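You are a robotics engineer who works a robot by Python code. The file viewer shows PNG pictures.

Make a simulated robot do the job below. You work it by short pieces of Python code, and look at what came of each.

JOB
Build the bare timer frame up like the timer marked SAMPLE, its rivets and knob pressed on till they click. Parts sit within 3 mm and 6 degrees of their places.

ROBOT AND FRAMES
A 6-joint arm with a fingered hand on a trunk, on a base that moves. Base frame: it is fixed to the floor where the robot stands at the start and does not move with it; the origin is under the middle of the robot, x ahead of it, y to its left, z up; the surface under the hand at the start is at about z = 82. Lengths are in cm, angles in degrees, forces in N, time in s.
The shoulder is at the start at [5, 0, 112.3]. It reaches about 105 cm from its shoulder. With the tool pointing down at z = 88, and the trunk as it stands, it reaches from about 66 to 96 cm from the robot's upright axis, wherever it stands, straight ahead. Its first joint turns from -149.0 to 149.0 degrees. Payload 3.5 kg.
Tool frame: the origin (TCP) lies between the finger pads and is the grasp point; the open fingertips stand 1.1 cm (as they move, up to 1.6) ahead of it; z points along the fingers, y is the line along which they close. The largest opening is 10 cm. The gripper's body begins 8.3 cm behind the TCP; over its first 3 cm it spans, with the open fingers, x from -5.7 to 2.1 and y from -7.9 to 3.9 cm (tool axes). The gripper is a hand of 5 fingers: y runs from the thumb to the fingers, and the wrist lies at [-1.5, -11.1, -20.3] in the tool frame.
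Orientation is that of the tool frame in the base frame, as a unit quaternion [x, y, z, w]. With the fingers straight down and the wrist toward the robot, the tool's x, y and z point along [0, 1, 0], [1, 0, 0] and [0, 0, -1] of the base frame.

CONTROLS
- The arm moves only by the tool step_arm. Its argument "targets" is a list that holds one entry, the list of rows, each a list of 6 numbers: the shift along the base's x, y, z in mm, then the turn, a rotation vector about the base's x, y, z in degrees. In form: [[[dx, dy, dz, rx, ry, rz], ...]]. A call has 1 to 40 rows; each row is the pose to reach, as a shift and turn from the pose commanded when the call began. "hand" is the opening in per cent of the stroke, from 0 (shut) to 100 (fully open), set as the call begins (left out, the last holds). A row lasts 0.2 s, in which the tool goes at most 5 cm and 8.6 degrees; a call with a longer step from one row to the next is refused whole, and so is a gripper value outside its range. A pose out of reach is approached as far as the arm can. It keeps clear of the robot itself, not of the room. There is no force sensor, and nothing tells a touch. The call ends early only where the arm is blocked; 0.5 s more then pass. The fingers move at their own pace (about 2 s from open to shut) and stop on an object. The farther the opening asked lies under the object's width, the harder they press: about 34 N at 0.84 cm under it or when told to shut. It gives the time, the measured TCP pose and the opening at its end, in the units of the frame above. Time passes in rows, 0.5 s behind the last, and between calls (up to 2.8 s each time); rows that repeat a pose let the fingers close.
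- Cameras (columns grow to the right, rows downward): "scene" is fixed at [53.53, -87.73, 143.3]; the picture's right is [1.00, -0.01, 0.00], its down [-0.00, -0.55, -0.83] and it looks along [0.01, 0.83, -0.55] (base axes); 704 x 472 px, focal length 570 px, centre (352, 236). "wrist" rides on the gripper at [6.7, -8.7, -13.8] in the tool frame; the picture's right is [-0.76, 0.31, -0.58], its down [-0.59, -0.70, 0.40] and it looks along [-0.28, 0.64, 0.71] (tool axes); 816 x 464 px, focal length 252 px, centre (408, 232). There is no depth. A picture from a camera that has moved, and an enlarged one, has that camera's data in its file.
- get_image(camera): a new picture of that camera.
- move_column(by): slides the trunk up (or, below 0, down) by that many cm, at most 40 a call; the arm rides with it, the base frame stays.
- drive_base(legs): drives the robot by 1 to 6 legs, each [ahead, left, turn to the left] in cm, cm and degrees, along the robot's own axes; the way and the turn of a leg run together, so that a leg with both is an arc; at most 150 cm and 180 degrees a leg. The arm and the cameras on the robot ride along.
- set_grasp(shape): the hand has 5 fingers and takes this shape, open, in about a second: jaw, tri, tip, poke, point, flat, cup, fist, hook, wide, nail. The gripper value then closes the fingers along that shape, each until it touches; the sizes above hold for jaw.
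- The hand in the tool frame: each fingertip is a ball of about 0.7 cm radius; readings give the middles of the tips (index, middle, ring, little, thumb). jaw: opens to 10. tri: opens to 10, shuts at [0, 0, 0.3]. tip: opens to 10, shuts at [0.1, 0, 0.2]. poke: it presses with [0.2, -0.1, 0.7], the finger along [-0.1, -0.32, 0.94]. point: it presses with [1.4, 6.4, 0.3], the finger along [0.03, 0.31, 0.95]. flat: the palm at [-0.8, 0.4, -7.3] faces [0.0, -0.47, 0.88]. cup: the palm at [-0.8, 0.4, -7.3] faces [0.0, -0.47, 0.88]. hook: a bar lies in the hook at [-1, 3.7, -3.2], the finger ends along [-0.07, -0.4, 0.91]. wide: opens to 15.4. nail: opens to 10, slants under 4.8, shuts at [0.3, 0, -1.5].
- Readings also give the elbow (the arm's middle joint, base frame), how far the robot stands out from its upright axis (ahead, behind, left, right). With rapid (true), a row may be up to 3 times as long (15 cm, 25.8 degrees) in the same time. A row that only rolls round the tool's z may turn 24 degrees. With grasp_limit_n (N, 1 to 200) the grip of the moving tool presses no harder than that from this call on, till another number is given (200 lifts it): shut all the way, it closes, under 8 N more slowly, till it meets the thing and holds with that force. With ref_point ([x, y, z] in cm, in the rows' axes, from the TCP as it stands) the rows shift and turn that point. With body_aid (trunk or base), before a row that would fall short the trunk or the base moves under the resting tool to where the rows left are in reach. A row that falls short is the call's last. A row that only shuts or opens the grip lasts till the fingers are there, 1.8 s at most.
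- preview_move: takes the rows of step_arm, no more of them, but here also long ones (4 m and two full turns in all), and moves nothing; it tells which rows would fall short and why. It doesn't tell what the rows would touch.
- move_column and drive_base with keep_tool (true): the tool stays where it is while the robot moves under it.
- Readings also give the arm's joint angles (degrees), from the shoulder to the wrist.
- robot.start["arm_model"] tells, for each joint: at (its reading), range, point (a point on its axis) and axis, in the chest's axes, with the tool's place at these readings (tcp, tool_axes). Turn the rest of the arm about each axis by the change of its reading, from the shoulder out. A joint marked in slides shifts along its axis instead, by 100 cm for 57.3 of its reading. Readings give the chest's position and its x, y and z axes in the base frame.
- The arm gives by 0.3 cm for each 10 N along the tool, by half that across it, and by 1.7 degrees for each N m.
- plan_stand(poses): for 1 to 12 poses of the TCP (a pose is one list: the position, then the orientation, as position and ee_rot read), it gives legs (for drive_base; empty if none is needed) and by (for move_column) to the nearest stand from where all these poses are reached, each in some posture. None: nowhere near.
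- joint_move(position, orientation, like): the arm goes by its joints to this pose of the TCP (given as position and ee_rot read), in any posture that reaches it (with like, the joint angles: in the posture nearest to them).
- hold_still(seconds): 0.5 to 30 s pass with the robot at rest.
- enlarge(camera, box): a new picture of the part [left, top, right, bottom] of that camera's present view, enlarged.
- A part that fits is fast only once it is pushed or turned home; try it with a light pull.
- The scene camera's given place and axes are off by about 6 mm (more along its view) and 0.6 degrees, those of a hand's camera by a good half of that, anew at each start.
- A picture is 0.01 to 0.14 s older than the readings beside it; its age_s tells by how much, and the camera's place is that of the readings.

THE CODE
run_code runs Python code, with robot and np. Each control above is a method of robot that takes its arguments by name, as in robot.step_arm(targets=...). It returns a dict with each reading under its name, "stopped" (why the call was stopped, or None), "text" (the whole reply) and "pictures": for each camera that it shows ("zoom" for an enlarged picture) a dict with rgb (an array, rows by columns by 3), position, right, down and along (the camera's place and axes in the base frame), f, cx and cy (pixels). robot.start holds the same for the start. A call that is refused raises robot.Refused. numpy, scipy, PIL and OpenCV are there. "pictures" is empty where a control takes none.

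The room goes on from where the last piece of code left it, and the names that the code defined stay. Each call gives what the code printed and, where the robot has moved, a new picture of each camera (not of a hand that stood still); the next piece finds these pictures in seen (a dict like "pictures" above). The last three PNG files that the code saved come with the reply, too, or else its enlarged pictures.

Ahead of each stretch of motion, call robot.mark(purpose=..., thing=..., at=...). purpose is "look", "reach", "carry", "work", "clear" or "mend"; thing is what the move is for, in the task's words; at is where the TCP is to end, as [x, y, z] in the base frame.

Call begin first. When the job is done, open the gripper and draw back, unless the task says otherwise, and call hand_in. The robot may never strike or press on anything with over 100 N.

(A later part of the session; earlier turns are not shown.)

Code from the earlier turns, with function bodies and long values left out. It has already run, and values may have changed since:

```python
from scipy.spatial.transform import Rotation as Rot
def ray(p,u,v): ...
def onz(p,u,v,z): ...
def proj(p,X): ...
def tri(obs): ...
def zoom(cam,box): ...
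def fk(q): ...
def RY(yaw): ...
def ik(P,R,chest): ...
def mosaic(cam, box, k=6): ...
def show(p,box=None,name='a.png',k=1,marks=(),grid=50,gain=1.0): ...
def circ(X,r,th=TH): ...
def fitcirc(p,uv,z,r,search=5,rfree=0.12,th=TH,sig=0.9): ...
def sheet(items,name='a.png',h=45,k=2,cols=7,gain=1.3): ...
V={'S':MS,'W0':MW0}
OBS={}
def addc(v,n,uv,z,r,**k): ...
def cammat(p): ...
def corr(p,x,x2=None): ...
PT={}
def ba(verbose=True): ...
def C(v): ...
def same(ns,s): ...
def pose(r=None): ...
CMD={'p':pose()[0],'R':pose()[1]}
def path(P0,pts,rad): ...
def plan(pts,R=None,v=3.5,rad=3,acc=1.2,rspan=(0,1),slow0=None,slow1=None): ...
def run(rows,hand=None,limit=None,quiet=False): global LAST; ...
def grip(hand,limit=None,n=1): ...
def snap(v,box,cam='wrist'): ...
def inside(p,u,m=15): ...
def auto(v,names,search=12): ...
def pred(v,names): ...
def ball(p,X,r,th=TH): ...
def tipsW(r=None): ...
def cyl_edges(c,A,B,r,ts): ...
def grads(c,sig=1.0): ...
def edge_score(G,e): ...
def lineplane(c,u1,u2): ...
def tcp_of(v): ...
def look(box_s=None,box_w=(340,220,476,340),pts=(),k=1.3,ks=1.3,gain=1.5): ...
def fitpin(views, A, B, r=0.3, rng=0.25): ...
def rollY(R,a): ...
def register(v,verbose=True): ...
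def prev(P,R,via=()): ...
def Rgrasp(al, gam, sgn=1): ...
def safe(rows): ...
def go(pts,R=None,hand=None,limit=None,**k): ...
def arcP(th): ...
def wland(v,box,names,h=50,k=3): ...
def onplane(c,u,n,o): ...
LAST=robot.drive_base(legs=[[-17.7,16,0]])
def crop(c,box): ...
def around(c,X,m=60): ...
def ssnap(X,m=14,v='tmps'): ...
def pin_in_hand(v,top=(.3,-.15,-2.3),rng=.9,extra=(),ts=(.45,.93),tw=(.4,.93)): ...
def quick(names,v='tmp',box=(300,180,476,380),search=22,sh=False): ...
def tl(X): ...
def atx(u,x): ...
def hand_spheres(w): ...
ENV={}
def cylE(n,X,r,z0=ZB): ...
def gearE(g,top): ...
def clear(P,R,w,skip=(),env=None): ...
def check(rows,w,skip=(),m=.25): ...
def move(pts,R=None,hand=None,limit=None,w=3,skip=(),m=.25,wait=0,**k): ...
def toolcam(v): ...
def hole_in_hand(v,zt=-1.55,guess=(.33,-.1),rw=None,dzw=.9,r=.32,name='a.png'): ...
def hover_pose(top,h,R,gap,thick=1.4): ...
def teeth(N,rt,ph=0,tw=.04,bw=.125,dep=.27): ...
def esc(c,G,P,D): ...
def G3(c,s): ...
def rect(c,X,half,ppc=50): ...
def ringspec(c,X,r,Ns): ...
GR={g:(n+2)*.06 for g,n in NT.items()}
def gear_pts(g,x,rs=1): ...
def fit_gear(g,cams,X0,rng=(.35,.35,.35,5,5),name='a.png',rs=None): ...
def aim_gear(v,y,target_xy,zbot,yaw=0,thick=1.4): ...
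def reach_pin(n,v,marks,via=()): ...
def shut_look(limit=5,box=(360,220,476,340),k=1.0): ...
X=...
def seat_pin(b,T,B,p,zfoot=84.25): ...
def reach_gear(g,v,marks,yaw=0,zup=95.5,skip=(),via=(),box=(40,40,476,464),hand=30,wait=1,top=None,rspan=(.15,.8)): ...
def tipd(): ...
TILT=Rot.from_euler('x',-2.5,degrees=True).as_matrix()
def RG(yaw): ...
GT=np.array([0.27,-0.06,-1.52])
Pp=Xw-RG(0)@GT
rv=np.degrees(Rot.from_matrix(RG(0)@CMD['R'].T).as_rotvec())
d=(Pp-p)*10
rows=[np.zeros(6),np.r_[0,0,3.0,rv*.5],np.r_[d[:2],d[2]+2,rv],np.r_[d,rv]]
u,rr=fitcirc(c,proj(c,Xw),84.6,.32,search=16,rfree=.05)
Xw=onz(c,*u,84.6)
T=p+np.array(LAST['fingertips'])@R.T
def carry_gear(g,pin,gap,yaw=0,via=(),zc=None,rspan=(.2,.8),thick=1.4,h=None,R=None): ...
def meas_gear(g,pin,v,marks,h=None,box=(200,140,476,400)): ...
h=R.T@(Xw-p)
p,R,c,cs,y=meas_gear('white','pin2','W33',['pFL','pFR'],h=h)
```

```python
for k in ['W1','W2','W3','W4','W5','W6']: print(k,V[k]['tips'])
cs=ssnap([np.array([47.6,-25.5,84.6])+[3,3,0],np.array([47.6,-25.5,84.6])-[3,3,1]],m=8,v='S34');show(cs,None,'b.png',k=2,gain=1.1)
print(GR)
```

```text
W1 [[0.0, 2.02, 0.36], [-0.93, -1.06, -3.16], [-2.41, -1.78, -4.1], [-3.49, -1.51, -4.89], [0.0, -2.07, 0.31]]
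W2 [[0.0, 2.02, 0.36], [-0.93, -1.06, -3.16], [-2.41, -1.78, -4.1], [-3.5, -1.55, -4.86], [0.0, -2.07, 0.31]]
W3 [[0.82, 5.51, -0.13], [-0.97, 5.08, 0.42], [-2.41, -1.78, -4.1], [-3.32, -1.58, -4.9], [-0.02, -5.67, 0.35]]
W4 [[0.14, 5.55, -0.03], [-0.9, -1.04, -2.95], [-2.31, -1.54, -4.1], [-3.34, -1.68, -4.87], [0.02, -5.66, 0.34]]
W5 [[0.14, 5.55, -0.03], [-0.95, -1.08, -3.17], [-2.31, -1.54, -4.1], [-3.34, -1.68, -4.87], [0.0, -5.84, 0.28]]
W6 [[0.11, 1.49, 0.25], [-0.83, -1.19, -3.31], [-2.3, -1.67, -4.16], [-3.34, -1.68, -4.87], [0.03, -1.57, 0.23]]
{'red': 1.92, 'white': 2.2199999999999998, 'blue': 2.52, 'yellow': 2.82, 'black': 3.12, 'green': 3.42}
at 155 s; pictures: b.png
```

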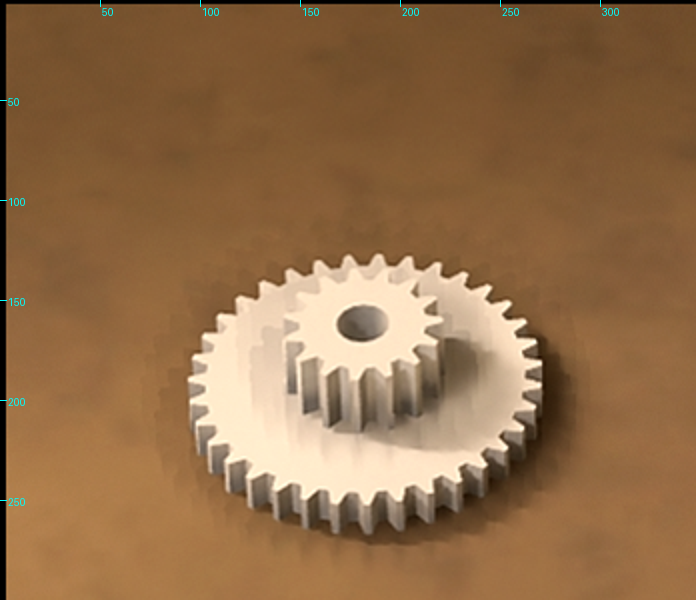

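```python
u,rr=fitcirc(cs,np.array([181.,161]),84.6,.32,search=5,rfree=.05);Xw=onz(cs,*u,84.6);print(Xw,rr)
for k in [k for k in OBS if k[1]=='white']: del OBS[k]
PT['white']=Xw.copy();gearE('white',Xw)
hand_spheres_nail=hand_spheres
def hand_spheres_tri(w):
    ch=[[(0,-(w/2+.7),.3,.78),(0,-(w/2+2.1),-1.3,.88),(-.5,-4.2-.25*w,-4.8,1.15),(-.3,-3.4,-9,1.6)],
        [(.85,w/2+.7,.3,.7),(.95,w/2+1.7,-1.3,.72),(1.1,3.2+.4*w,-3.1,.85),(1.4,2.9,-7.3,.95)],
        [(-.9,w/2+.7,.3,.7),(-.9,w/2+1.9,-1.2,.72),(-.9,3.7+.4*w,-3.1,.85),(-.85,3.3,-7.5,.95)],[(-3.05,2.8,-7.75,.92),(-2.75,2.3,-3.5,.85),(-2.4,-1.75,-4,.7)],
        [(-4.9,2,-7.8,.9),(-4.1,1.4,-4.3,.8),(-3.3,-1.6,-4.9,.7)],[(-1.5,-6.5,-14,4.2),(-1.5,-11.1,-20.3,5.5)],[(6.9,-9.4,-14.6,2.3),(3,-8,-15,1)]]
    ch+=[[(x,1.2,-8.6,1.5),(x,-3.5,-11.1,1.5)] for x in(.8,-.8,-2.5,-4.3)]
    S=[];lab=[]
    for k,c_ in enumerate(ch):
        c_=np.array(c_,float)
        for a,b in zip(c_[:-1],c_[1:]):
            for t in np.linspace(0,1,int(np.linalg.norm((a-b)[:3])/.35)+2): S.append(a+(b-a)*t);lab.append(['thumb','index','middle','ring','little','flange','camera','palm','palm','palm','palm'][k])
    return np.array(S),lab
def shape(s):
    global LAST,hand_spheres
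    LAST=robot.set_grasp(shape=s);hand_spheres=hand_spheres_nail if s=='nail' else hand_spheres_tri
    print(LAST['time_s'],LAST['position'],LAST['fingertips'],LAST['stopped'])
CMD['p']=p.copy()
Pp=Xw+[0,0,1.6]
robot.mark(purpose='mend',thing='white gear',at=Pp.round(2).tolist())
shape('tri')
move([np.r_[Pp[:2],96],Pp],RY(0),hand=28,rad=[4],w=2.8,skip=('white','whitew'),slow1=(2,1.2))
p,R=quick(['yellow','black'],'W34',box=(100,100,476,400));c=C('W34')
u,rr=fitcirc(c,proj(c,PT['white']),84.6,.32,search=16,rfree=.05);Xw=onz(c,*u,84.6);print('white',Xw,'in tool',R.T@(Xw-p))
print(LAST['fingertips'])
T=p+np.array(LAST['fingertips'])@R.T
show(c,[u[0]-250,u[1]-360,u[0]+350,u[1]+400],'a.png',k=1.3,gain=1.2,marks=[u]+[ball(c,t,.7) for t in T[[0,1,4]]],grid=0)
cs=ssnap([PT['white']+[6,3,7],PT['white']-[6,3,1]],m=8);show(cs,None,'b.png',k=1.6,gain=1.3,marks=[ball(cs,t,.7) for t in T])
```

```text
[ 47.748 -26.45   84.6  ] 0.3203586711572637
155.8 [50.77, 5.76, 96.41] [[0.82, 5.37, 0.13], [-0.94, 4.59, 0.53], [-2.32, -1.82, -4.5], [-3.3, -1.7, -5.39], [0.14, -5.44, 0.38]] None
clearance (1.92, 'board', 'thumb', [47.7, -26.5, 86.2])
t 159.8 rows 15 pos [ 47.93 -26.62  86.18] err [ 0.182 -0.17  -0.02 ] rot err [ 0.    -0.162 -0.   ] w 2.78 tips [0.82, 2.03, 0.41] [-0.95, 2.07, 0.43] [0.09, -2.21, 0.3] stop None
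W34 VN [-0.022 -0.004  0.006  0.028 -0.119 -0.039] res {'yellow': 0.4, 'black': 0.3} tcp [ 47.794 -26.441  86.21 ] tcp-cmd [0.046 0.01  0.01 ] rot [-0.085 -0.059 -0.074]
white [ 47.762 -26.46   84.6  ] in tool [-0.017 -0.033  1.61 ]
[[0.82, 2.03, 0.41], [-0.95, 2.07, 0.43], [-2.38, -1.66, -3.94], [-3.33, -1.58, -4.71], [0.09, -2.21, 0.3]]
at 160 s; pictures: scene, wrist, a.png, b.png
```

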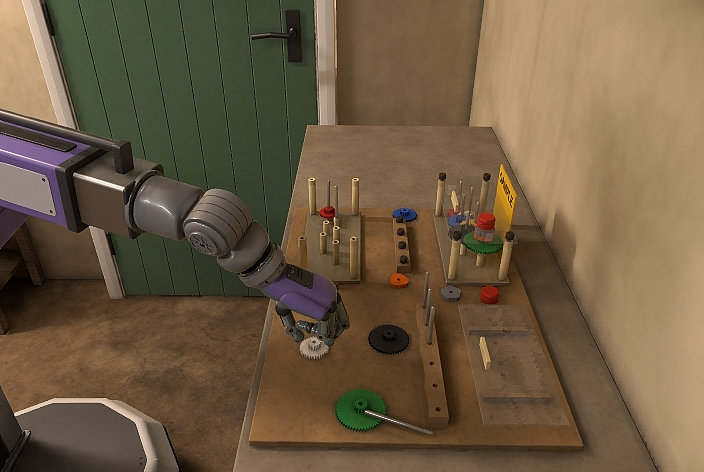

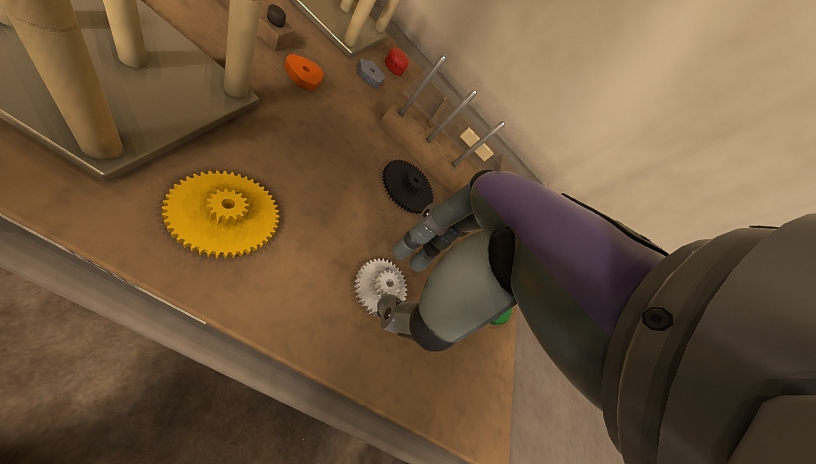

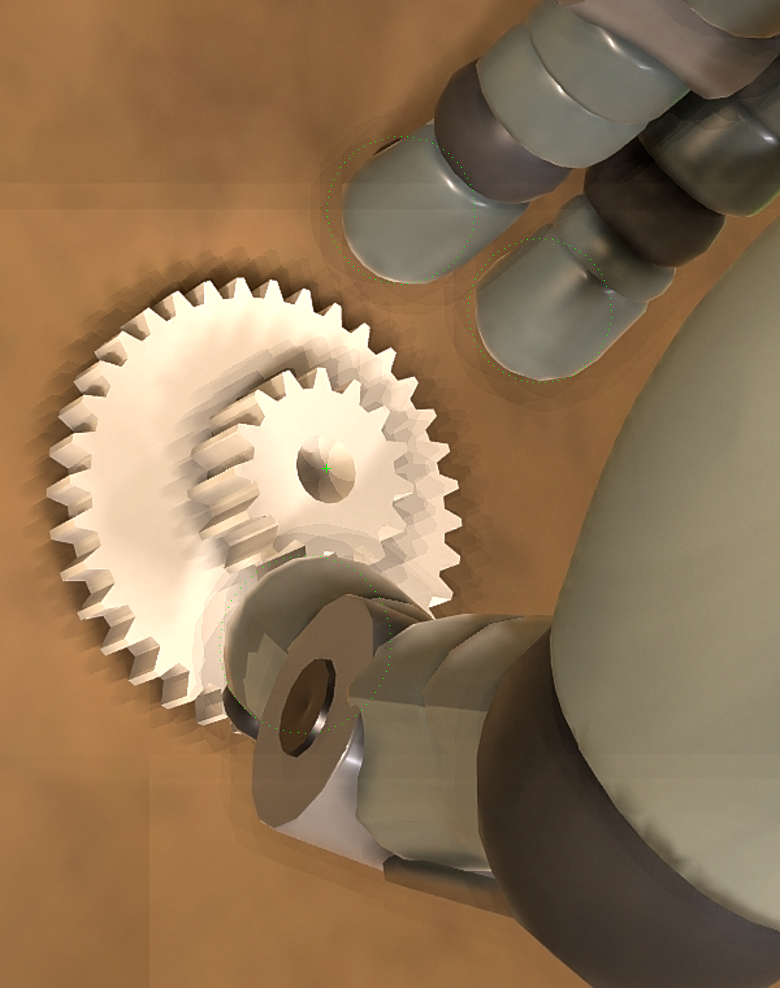

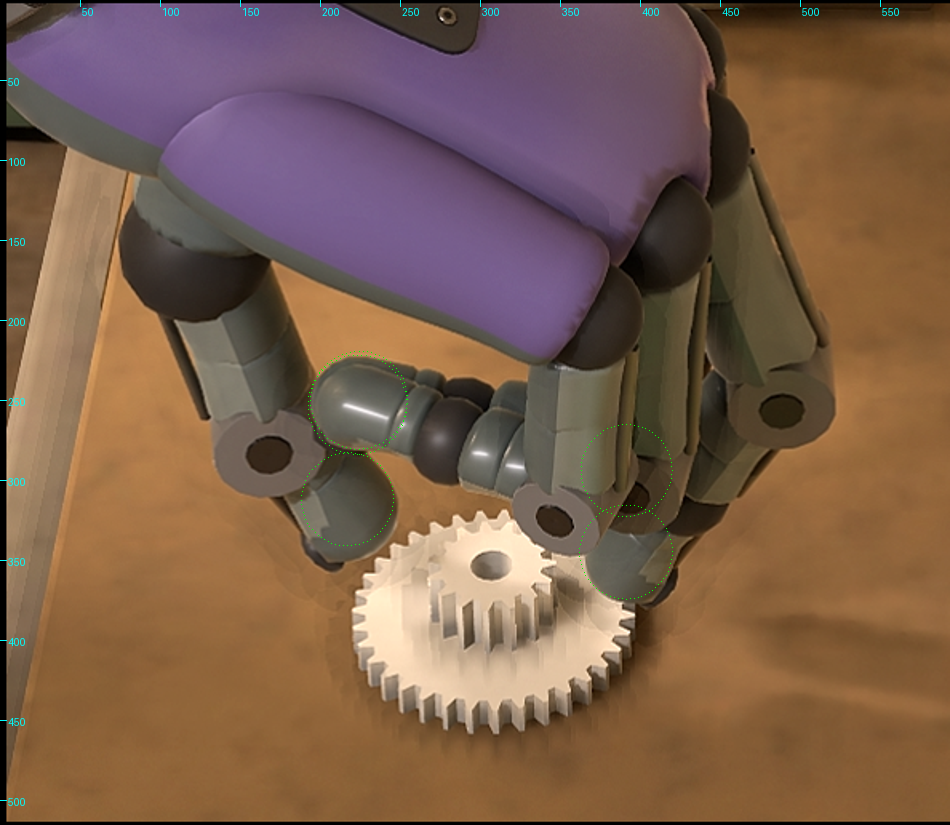

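```python
PT['white']=Xw.copy();CMD['p']=p.copy()
G3T=np.array([-0.1,-0.1,0.25])
Pp=Xw-RY(0)@G3T
robot.mark(purpose='mend',thing='white gear',at=Pp.round(2).tolist())
go([Pp],hand=20,v=.5)
p,R=quick(['yellow','black'],'W35',box=(100,100,476,400));c=C('W35')
u,rr=fitcirc(c,proj(c,PT['white']),84.6,.32,search=16,rfree=.05);Xw=onz(c,*u,84.6);print('white',Xw,'in tool',R.T@(Xw-p))
T=p+np.array(LAST['fingertips'])@R.T;print(T[[0,1,4]]-Xw)
show(c,[u[0]-250,u[1]-260,u[0]+250,u[1]+300],'a.png',k=1.6,gain=1.2,marks=[u]+[ball(c,t,.7) for t in T[[0,1,4]]],grid=0)
cs=ssnap([PT['white']+[4,2,3],PT['white']-[4,3,1]],m=8);show(cs,None,'b.png',k=2.2,gain=1.3,marks=[ball(cs,t,.7) for t in T])
```

```text
t 160.9 rows 3 pos [ 48.04 -26.47  84.88] err [ 0.178 -0.11   0.03 ] rot err [ 0.    -0.162 -0.   ] w 1.97 tips [0.98, 1.67, 0.47] [-0.91, 1.71, 0.36] [0.0, -1.7, 0.32] stop None
W35 VN [-0.04  -0.031  0.017 -0.015 -0.166  0.053] res {'yellow': 0.6, 'black': 1.0} tcp [ 47.894 -26.301  84.95 ] tcp-cmd [0.031 0.059 0.1  ] rot [-0.027 -0.092 -0.122]
white [ 47.843 -26.4    84.6  ] in tool [-0.099 -0.052  0.35 ]
[[ 1.724  1.075 -0.118]
 [ 1.76  -0.815 -0.007]
 [-1.648  0.102  0.027]]
at 161 s; pictures: scene, wrist, a.png, b.png
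```

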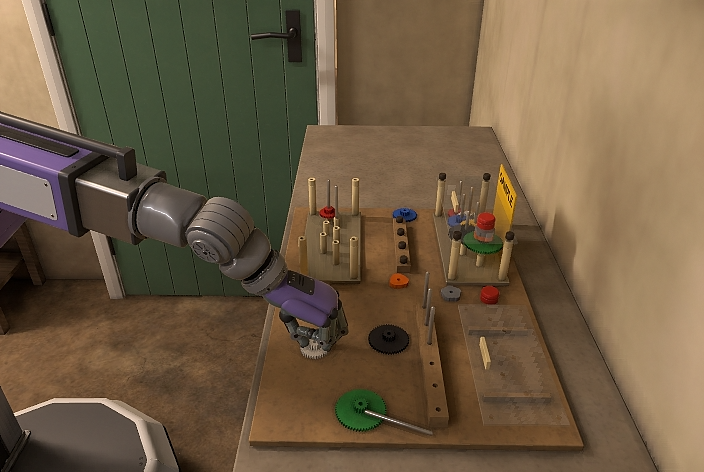

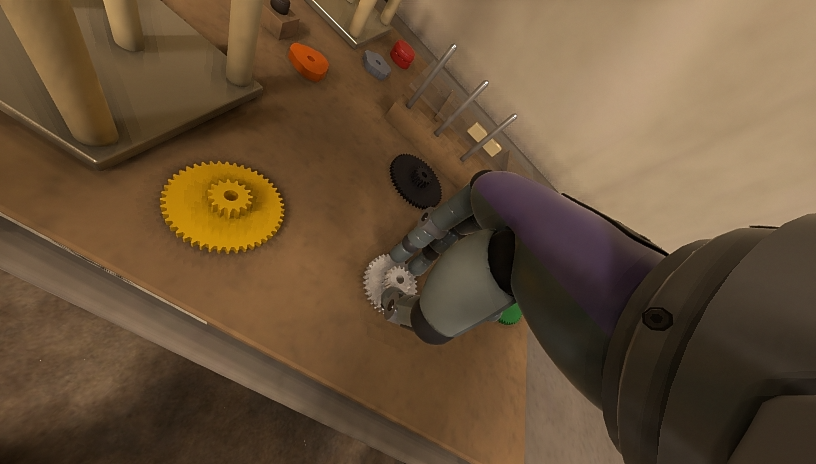

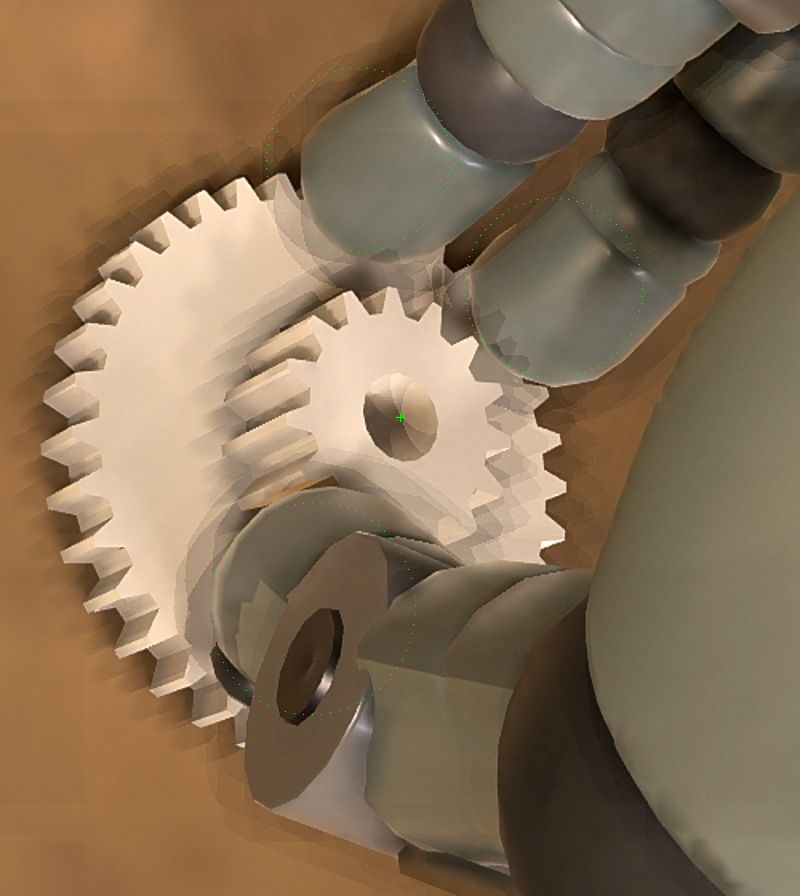

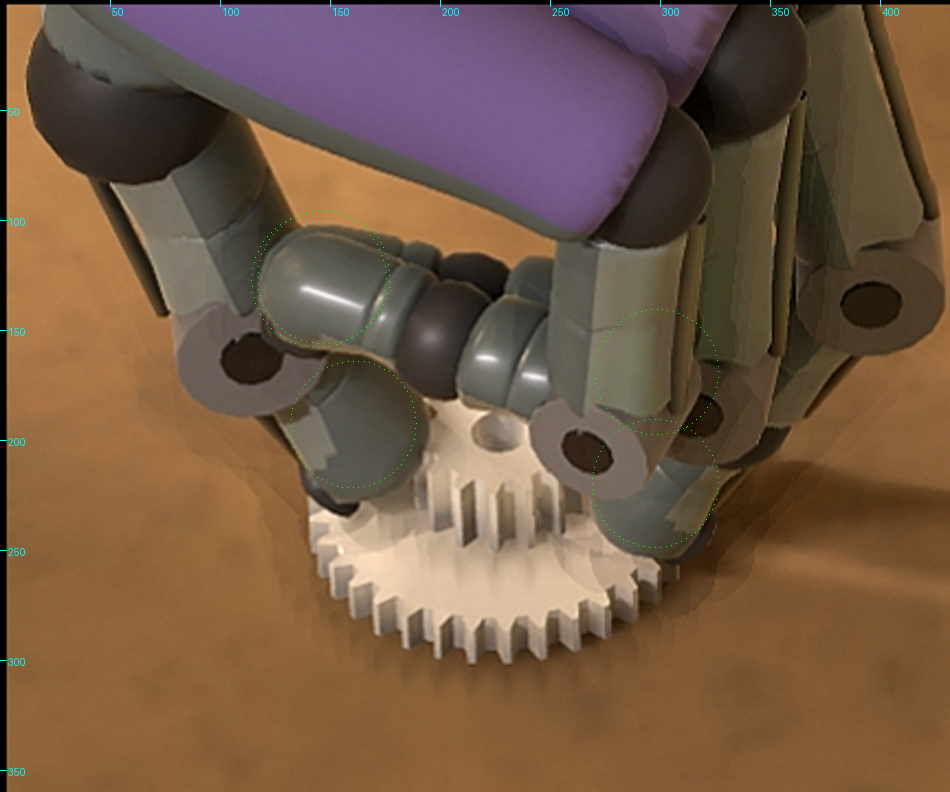

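```python
CMD['p']=p.copy()
run([[0,0,-1.3,0,0,0]]*4,hand=0,limit=3)
def gear_now(v,g,X,marks=('yellow','black'),z=None):
    p,R=quick(list(marks),v,box=(100,100,476,400));c=C(v);z=X[2] if z is None else z
    u,rr=fitcirc(c,proj(c,X),z,.32,search=18,rfree=.05);Xw=onz(c,*u,z);print(g,Xw,'r',round(rr,3),'in tool',R.T@(Xw-p))
    T=p+np.array(LAST['fingertips'])@R.T;print(T[[0,1,4]]-Xw)
    show(c,[u[0]-280,u[1]-260,u[0]+250,u[1]+300],'a.png',k=1.5,gain=1.2,marks=[u],grid=0)
    cs=ssnap([X+[4.5,2,3],X-[4.5,3,1.5]],m=8,v='S'+v[1:]);show(cs,None,'b.png',k=2.0,gain=1.3)
    return p,R,Xw
p,R,Xw=gear_now('W36','white',Xw+[.2,0,0])
```

```text
t 162.3 rows 4 pos [ 47.87 -26.29  84.86] err [-0.024  0.011  0.04 ] rot err [ 0.    -0.162 -0.   ] w 1.35 tips [0.89, 1.41, 0.43] [-0.88, 1.26, 0.31] [0.11, -1.22, 0.14] stop None
W36 VN [ 0.001  0.018  0.006 -0.032 -0.004 -0.079] res {'yellow': 0.1, 'black': 0.3} tcp [ 47.863 -26.318  84.903] tcp-cmd [-0.031 -0.017  0.083] rot [-0.013 -0.136 -0.072]
white [ 48.136 -26.398  84.6  ] r 0.324 in tool [-0.08   0.272  0.304]
[[ 1.139  0.968 -0.124]
 [ 0.987 -0.801 -0.004]
 [-1.493  0.192  0.16 ]]
at 162 s; pictures: scene, wrist, a.png, b.png
```

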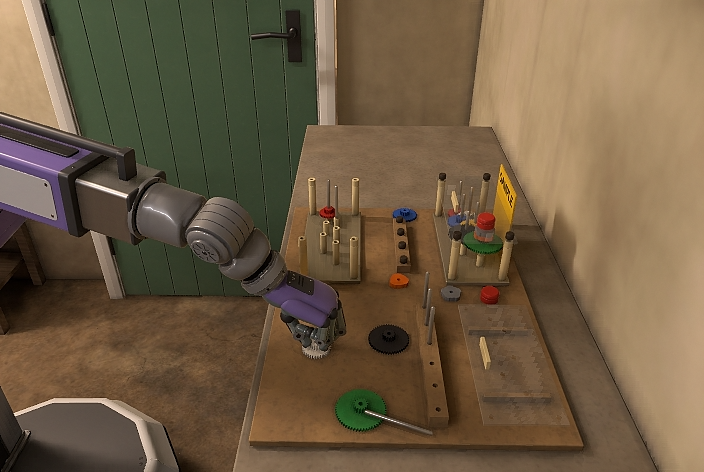

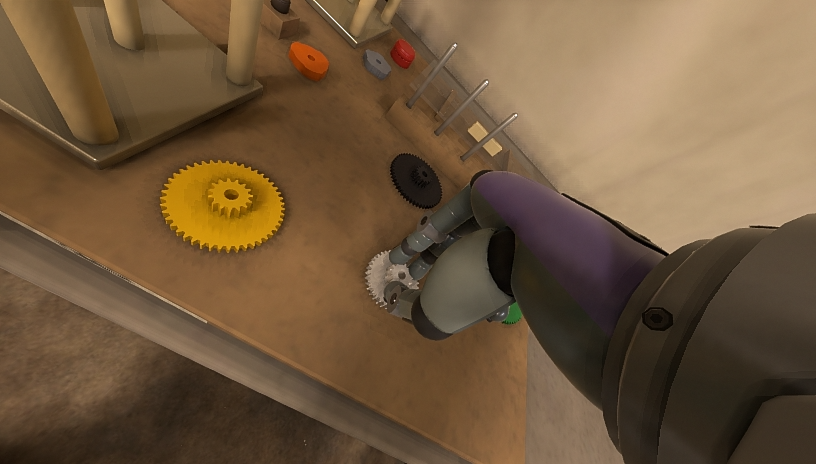

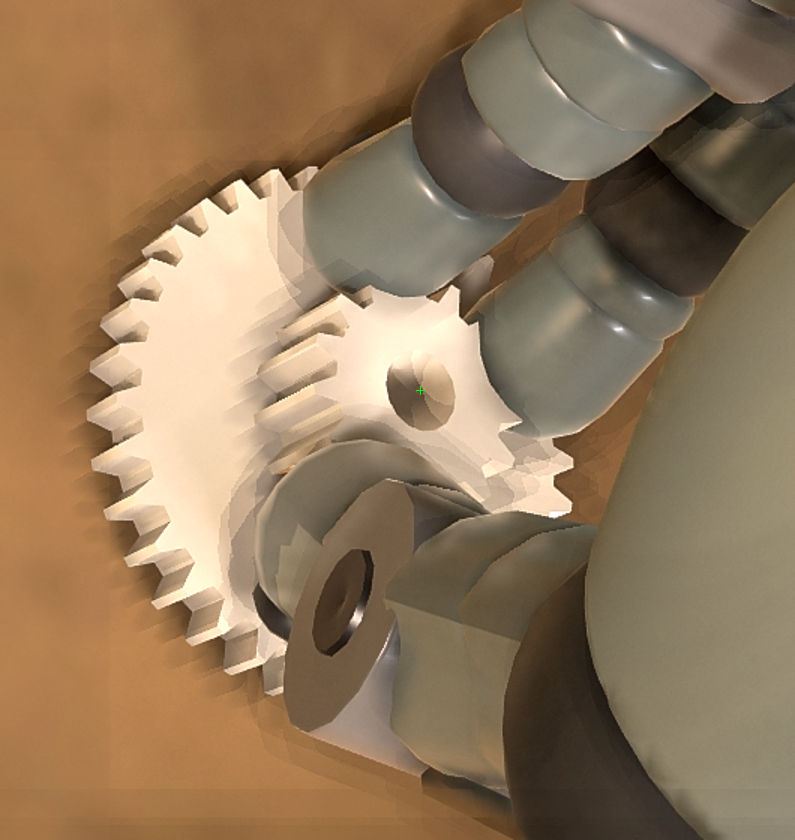

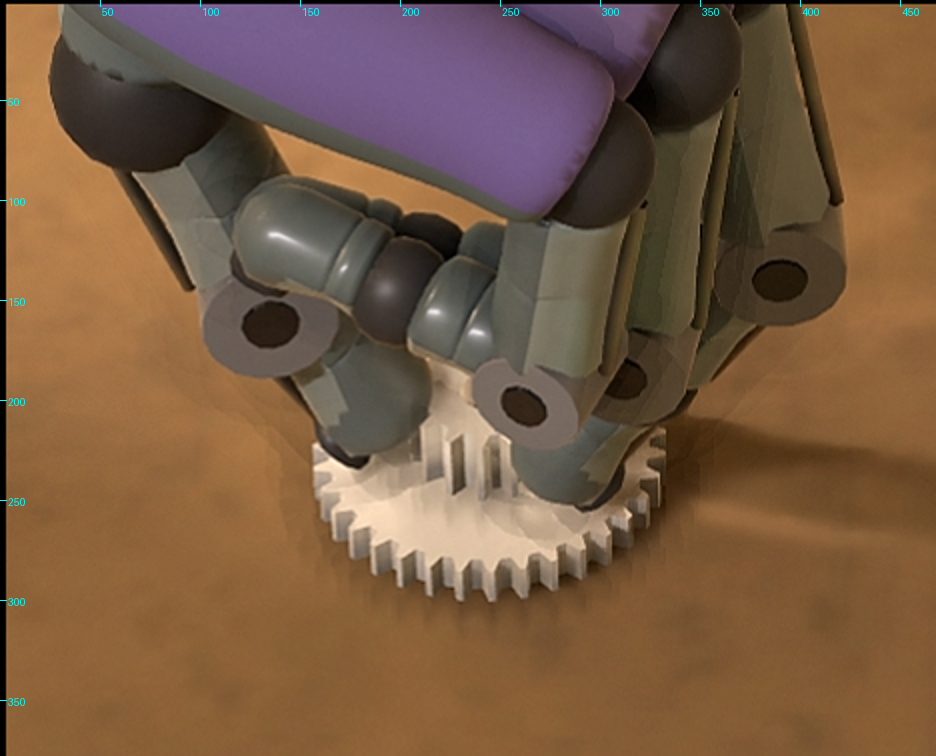

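```python
h=R.T@(Xw-p)
go([CMD['p']+[0,0,1.6]],v=.6)
p,R=quick(['yellow','black'],'W37',box=(100,100,476,400));c=C('W37');X0=p+R@h
cs=ssnap([X0+[4.5,2,3],X0-[4.5,3,2.5]],m=8,v='S37');show(cs,None,'b.png',k=2.0,gain=1.3)
y=fit_gear('white',[c,cs],X0,rng=(.35,.35,.35,12,12));print('in tool',R.T@(y[:3]-p),h)
```

```text
t 163.3 rows 3 pos [ 47.85 -26.36  86.32] err [-0.044 -0.059 -0.1  ] rot err [ 0.    -0.162 -0.   ] w 1.29 tips [0.89, 1.41, 0.43] [-0.89, 1.16, 0.47] [0.01, -1.24, 0.23] stop None
W37 VN [-0.007  0.013 -0.002 -0.102 -0.021 -0.013] res {'yellow': 0.2, 'black': 0.2} tcp [ 47.847 -26.357  86.342] tcp-cmd [-0.047 -0.056 -0.078] rot [-0.035 -0.143 -0.052]
white top [ 48.113 -26.423  86.014] tilt [1.016 0.02 ] phase [0.477 0.078]
in tool [-0.065  0.266  0.329] [-0.08   0.272  0.304]
at 163 s; pictures: scene, wrist, b.png, a.png
```

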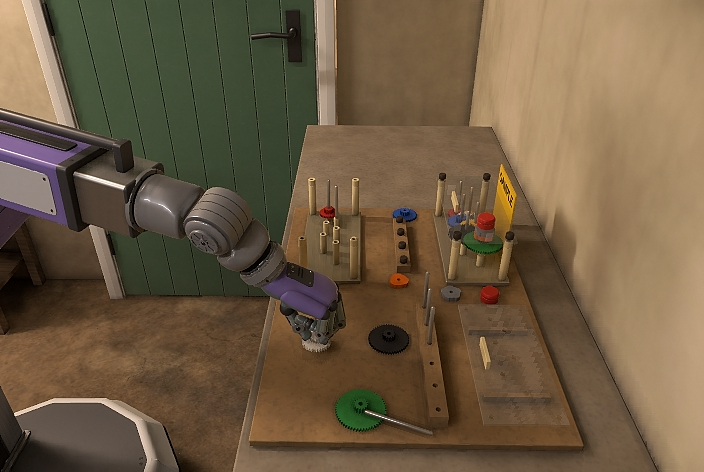

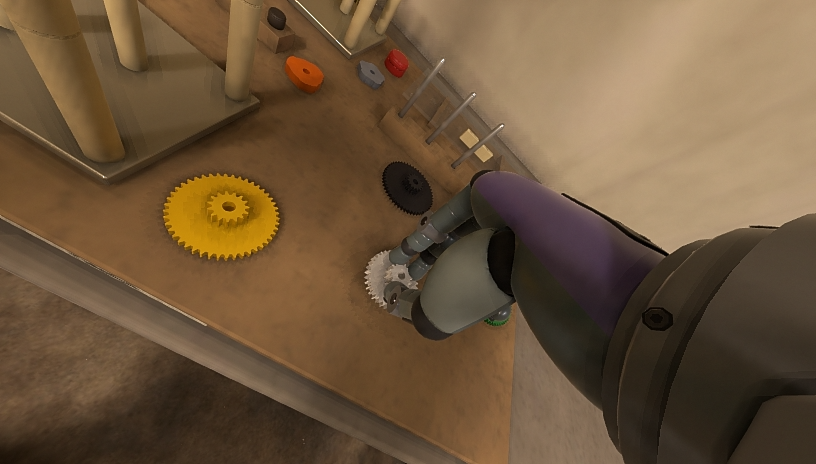

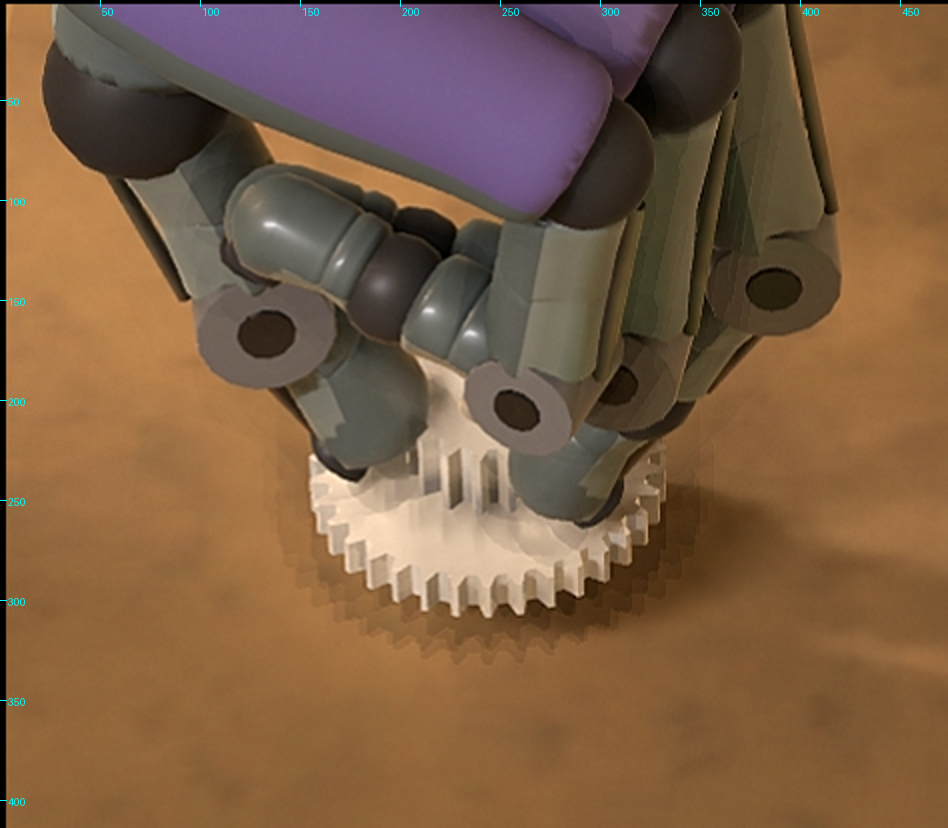

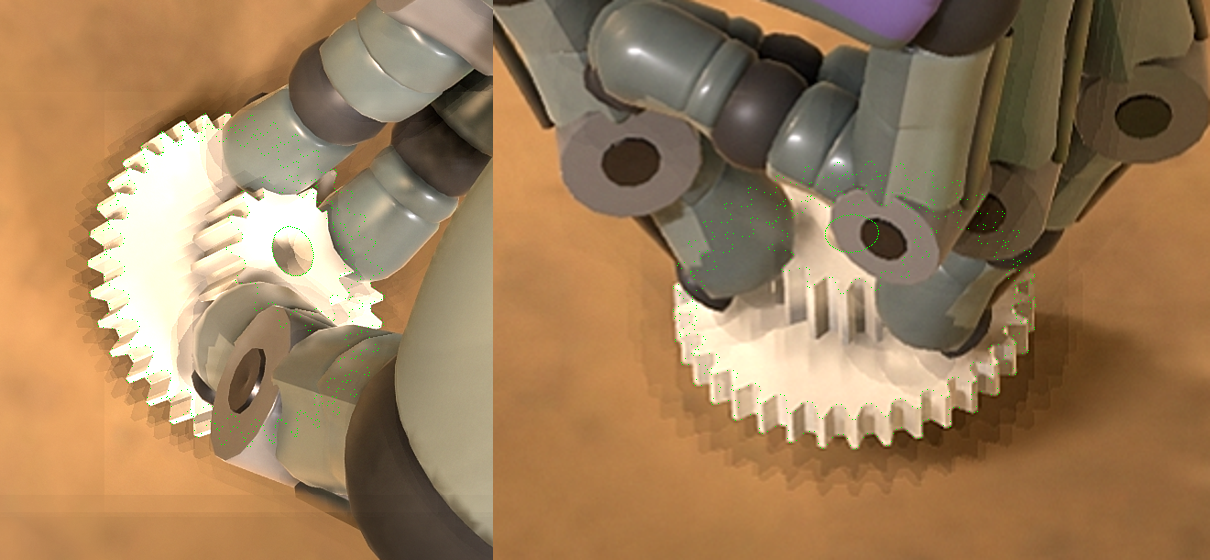

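```python
X=tri([(C('W33'),(1034.5,879.5)),(C('S33'),(205.9,267.8))]);print(X)
X=X[0] if isinstance(X,tuple) else X
Xo=onz(C('W33'),1034.5,879.5,93.07);print(Xo)
PT['pin2']=np.r_[(X[:2]+Xo[:2])/2,93.07];print(PT['pin2'])
CMD['p']=p.copy();h=R.T@(y[:3]-p)
carry_gear('white','pin2',1.5,h=h,R=RY(0))
print(tipd())
p,R,c,cs,y=meas_gear('white','pin2','W38',['pFL','pFR'],h=h)
```

```text
Traceback (most recent call last):
  File "code114", line 1, in <module>
    X=tri([(C('W33'),(1034.5,879.5)),(C('S33'),(205.9,267.8))]);print(X)
  File "code3", line 18, in tri
    for p,u,v in obs:
        ^^^^^
ValueError: not enough values to unpack (expected 3, got 2)
at 163 s; pictures: none, as the robot has not moved
```

```python
X=tri([(C('W33'),1034.5,879.5),(C('S33'),205.9,267.8)]);print(X)
X=X[0] if isinstance(X,tuple) else X
Xo=onz(C('W33'),1034.5,879.5,93.07);print(Xo)
assert np.linalg.norm(Xo-PT['pin2'])<.3 and np.linalg.norm(X-PT['pin2'])<.4
PT['pin2']=np.r_[(X[:2]+Xo[:2])/2,93.07];print(PT['pin2'])
CMD['p']=p.copy();h=R.T@(y[:3]-p)
carry_gear('white','pin2',1.5,h=h,R=RY(0))
print(tipd())
p,R,c,cs,y=meas_gear('white','pin2','W38',['pFL','pFR'],h=h)
```

```text
(array([50.631,  6.301, 93.124]), [0.02836788553242874, 0.02836788553243463])
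[50.629  6.279 93.07 ]
[50.63  6.29 93.07]
clearance (2.33, 'pin2', 'index', [50.3, 5.5, 96.3])
t 167.6 rows 16 pos [50.46  6.25 96.34] err [ 0.096 -0.105  0.041] rot err [ 0.    -0.162 -0.   ] w 1.01 tips [0.84, 1.29, 0.26] [-0.83, 1.07, 0.41] [-0.05, -1.23, 0.29] stop None
2.6727139764666177
W38 VN [ 0.004  0.012  0.036 -0.035  0.016 -0.021] res {'pFL': 0.8, 'pFR': 1.2} tcp [50.391  6.313 96.355] tcp-cmd [ 0.027 -0.042  0.055] rot [-0.08  -0.108 -0.093]
white top [50.586  6.205 95.939] tilt [ 1.118 -3.316] phase [0.373 0.059]
in tool [-0.107  0.195  0.416]
pred w [1080.336  872.693] pred s [205.095 209.915]
at 168 s; pictures: scene, wrist, a.png, b.png
```

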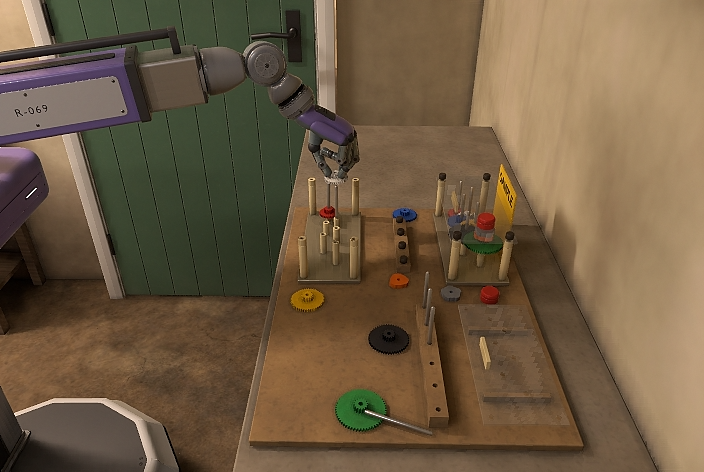

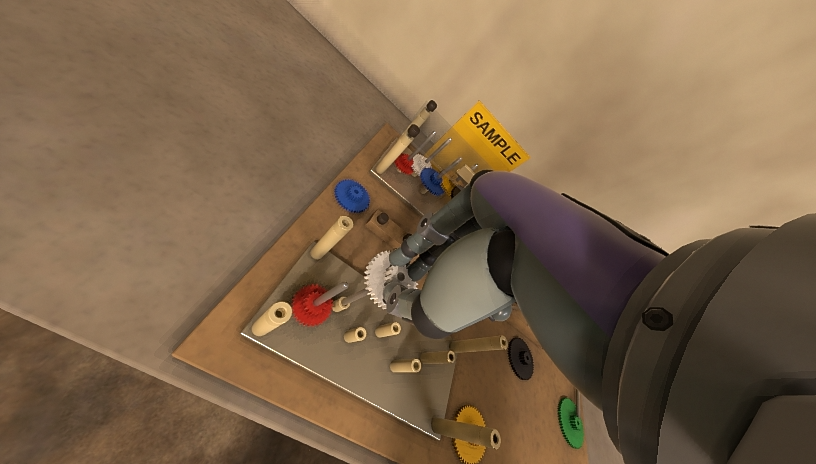

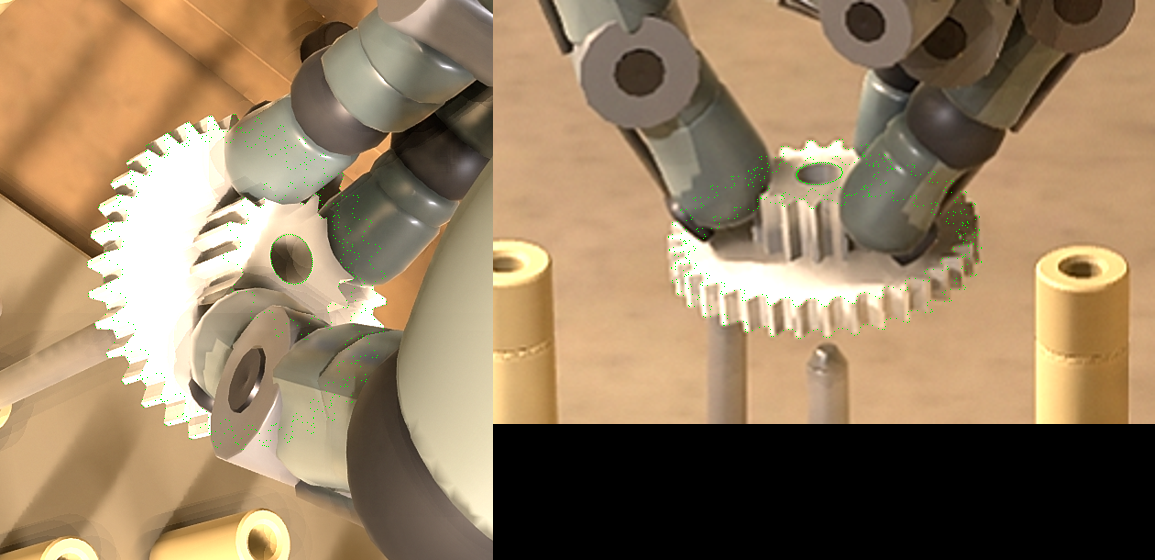

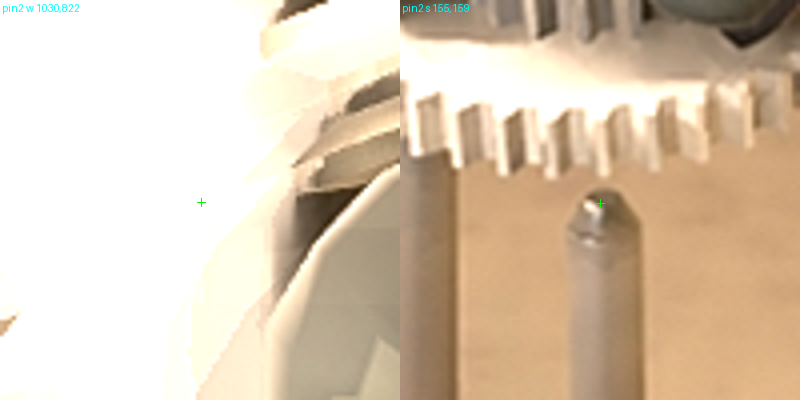

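```python
def thread(g,v,y,pin,depth=1.8,thick=1.4,dxy=(0,0)):
    p,R=tcp_of(v);CMD['p'],CMD['R']=p.copy(),R.copy();t=PT[pin]+np.r_[dxy,0]
    P1,Rn=aim_gear(v,y,t[:2],t[2]+.35,thick=thick);P2,_=aim_gear(v,y,t[:2],t[2]-depth,thick=thick)
    robot.mark(purpose='carry',thing=g+(' gear' if g in GR else ' cam')+' onto its pin',at=P2.round(2).tolist())
    L1=np.linalg.norm(P1-p);f=L1/(L1+depth+.35)
    move([P1,P2],Rn,rad=[.3],v=.5,w=1.2,skip=(pin,),rspan=(0,f),m=.1)
    return Rn
Rn=thread('white','W38',y,'pin2')
look(box_w=(340,220,476,340),pts=[PT['pin2']],k=1.0)
```

```text
clearance (1.3, 'pin1', 'thumb', [50.5, 6.4, 93.1])
t 169.3 rows 7 pos [50.56  6.43 93.04] err [ 0.101  0.024 -0.054] rot err [ 0.15  -0.371  0.089] w 1.01 tips [0.84, 1.29, 0.26] [-0.83, 1.07, 0.41] [-0.05, -1.23, 0.29] stop None
tcp by camera [50.483  6.455 93.103] cmd [50.459  6.406 93.094]
at 169 s; pictures: scene, wrist, a.png, b.png
```

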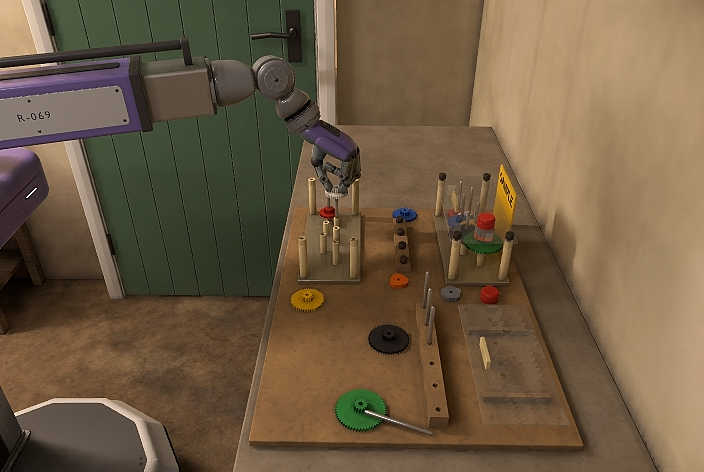

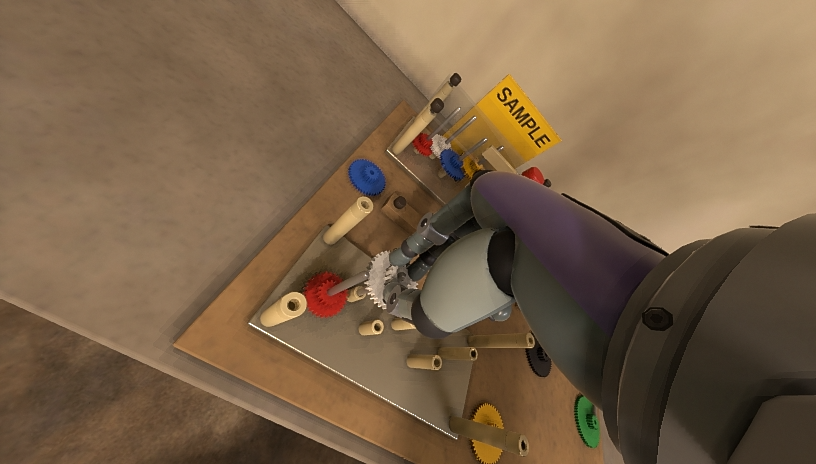

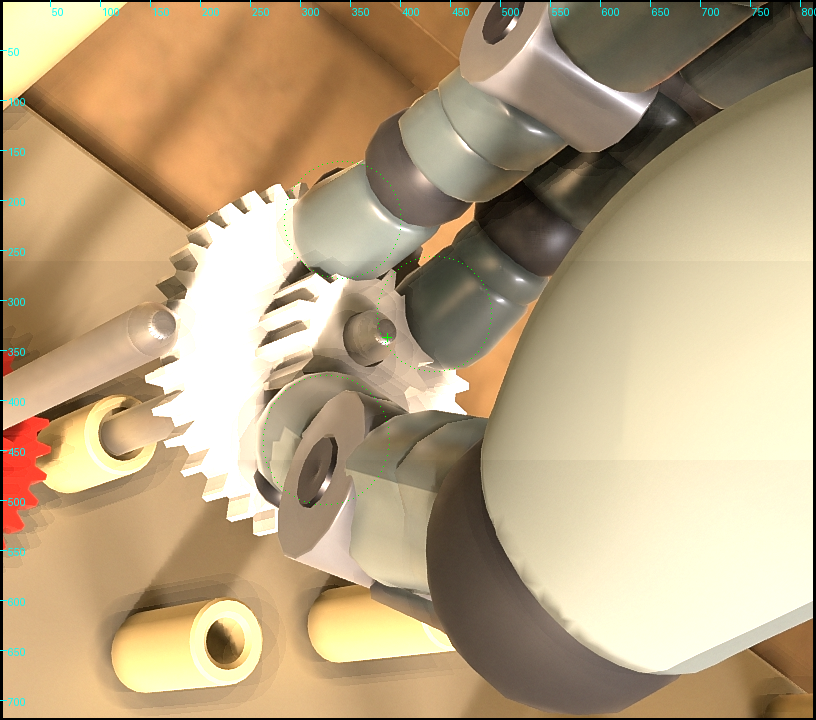

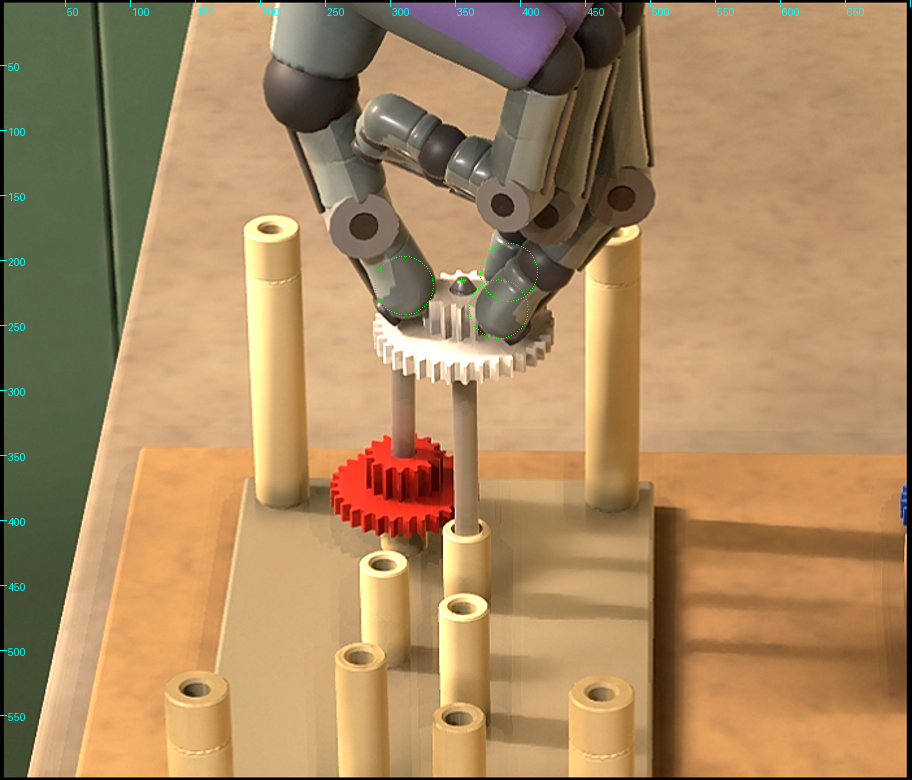

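```python
def seat_gear(g,pin,b,depth=1.8,above=.2,thick=1.4,zseat=None,hand=24,zup=96.0):
    zs=PT[b][2] if zseat is None else zseat
    dz=(PT[pin][2]-depth)-(zs+above);P=CMD['p']+np.r_[(PT[b]-PT[pin])[:2]*dz/(PT[pin][2]-PT[b][2]),-dz]
    robot.mark(purpose='carry',thing=g+(' gear' if g in GR else ' cam')+' onto its pin',at=P.round(2).tolist())
    move([P],v=1.2,w=1.2,m=.05,slow1=(1.2,.6))
    Pu=np.r_[CMD['p'][:2],zup];robot.mark(purpose='clear',thing=g+(' gear' if g in GR else ' cam'),at=Pu.round(2).tolist())
    move([Pu],hand=hand,wait=2,w=hand/10,m=.05,slow0=(1.5,.9))
    top=np.r_[PT[b][:2],zs+thick];PT[g]=top
    for k in [k for k in OBS if k[1]==g]: del OBS[k]
    if g in GR: gearE(g,top)
    return top
top=seat_gear('white','pin2','b2')
cs=ssnap([top+[4,3,6.5],top-[5,4,3]],m=8);show(cs,None,'b.png',k=2,gain=1.2,marks=[proj(cs,circ(top,1.02)),proj(cs,circ(top-[0,0,1.4],GR['white'])),proj(cs,PT['pin2'])])
snap('tmp',[260,250,400,360]);c=C('tmp');show(c,None,'a.png',k=1.2,gain=1.1,marks=[proj(c,circ(top,1.02)),proj(c,PT['pin2'])])
```

```text
clearance (0.35, 'pin2', 'middle', [50.5, 6.4, 93.1])
t 170.8 rows 6 pos [50.43  6.35 87.95] err [-0.049 -0.063 -0.112] rot err [ 0.069 -0.29   0.091] w 1.01 tips [0.84, 1.29, 0.26] [-0.83, 1.07, 0.41] [-0.05, -1.23, 0.29] stop None
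clearance (0.88, 'pin2', 'middle', [50.5, 6.4, 88.1])
t 173.8 rows 8 pos [50.49  6.44 95.88] err [ 0.011  0.027 -0.12 ] rot err [ 0.069 -0.29   0.091] w 2.25 tips [0.81, 1.88, 0.38] [-0.84, 1.83, 0.37] [-0.03, -1.92, 0.28] stop None
at 174 s; pictures: scene, wrist, b.png, a.png
```

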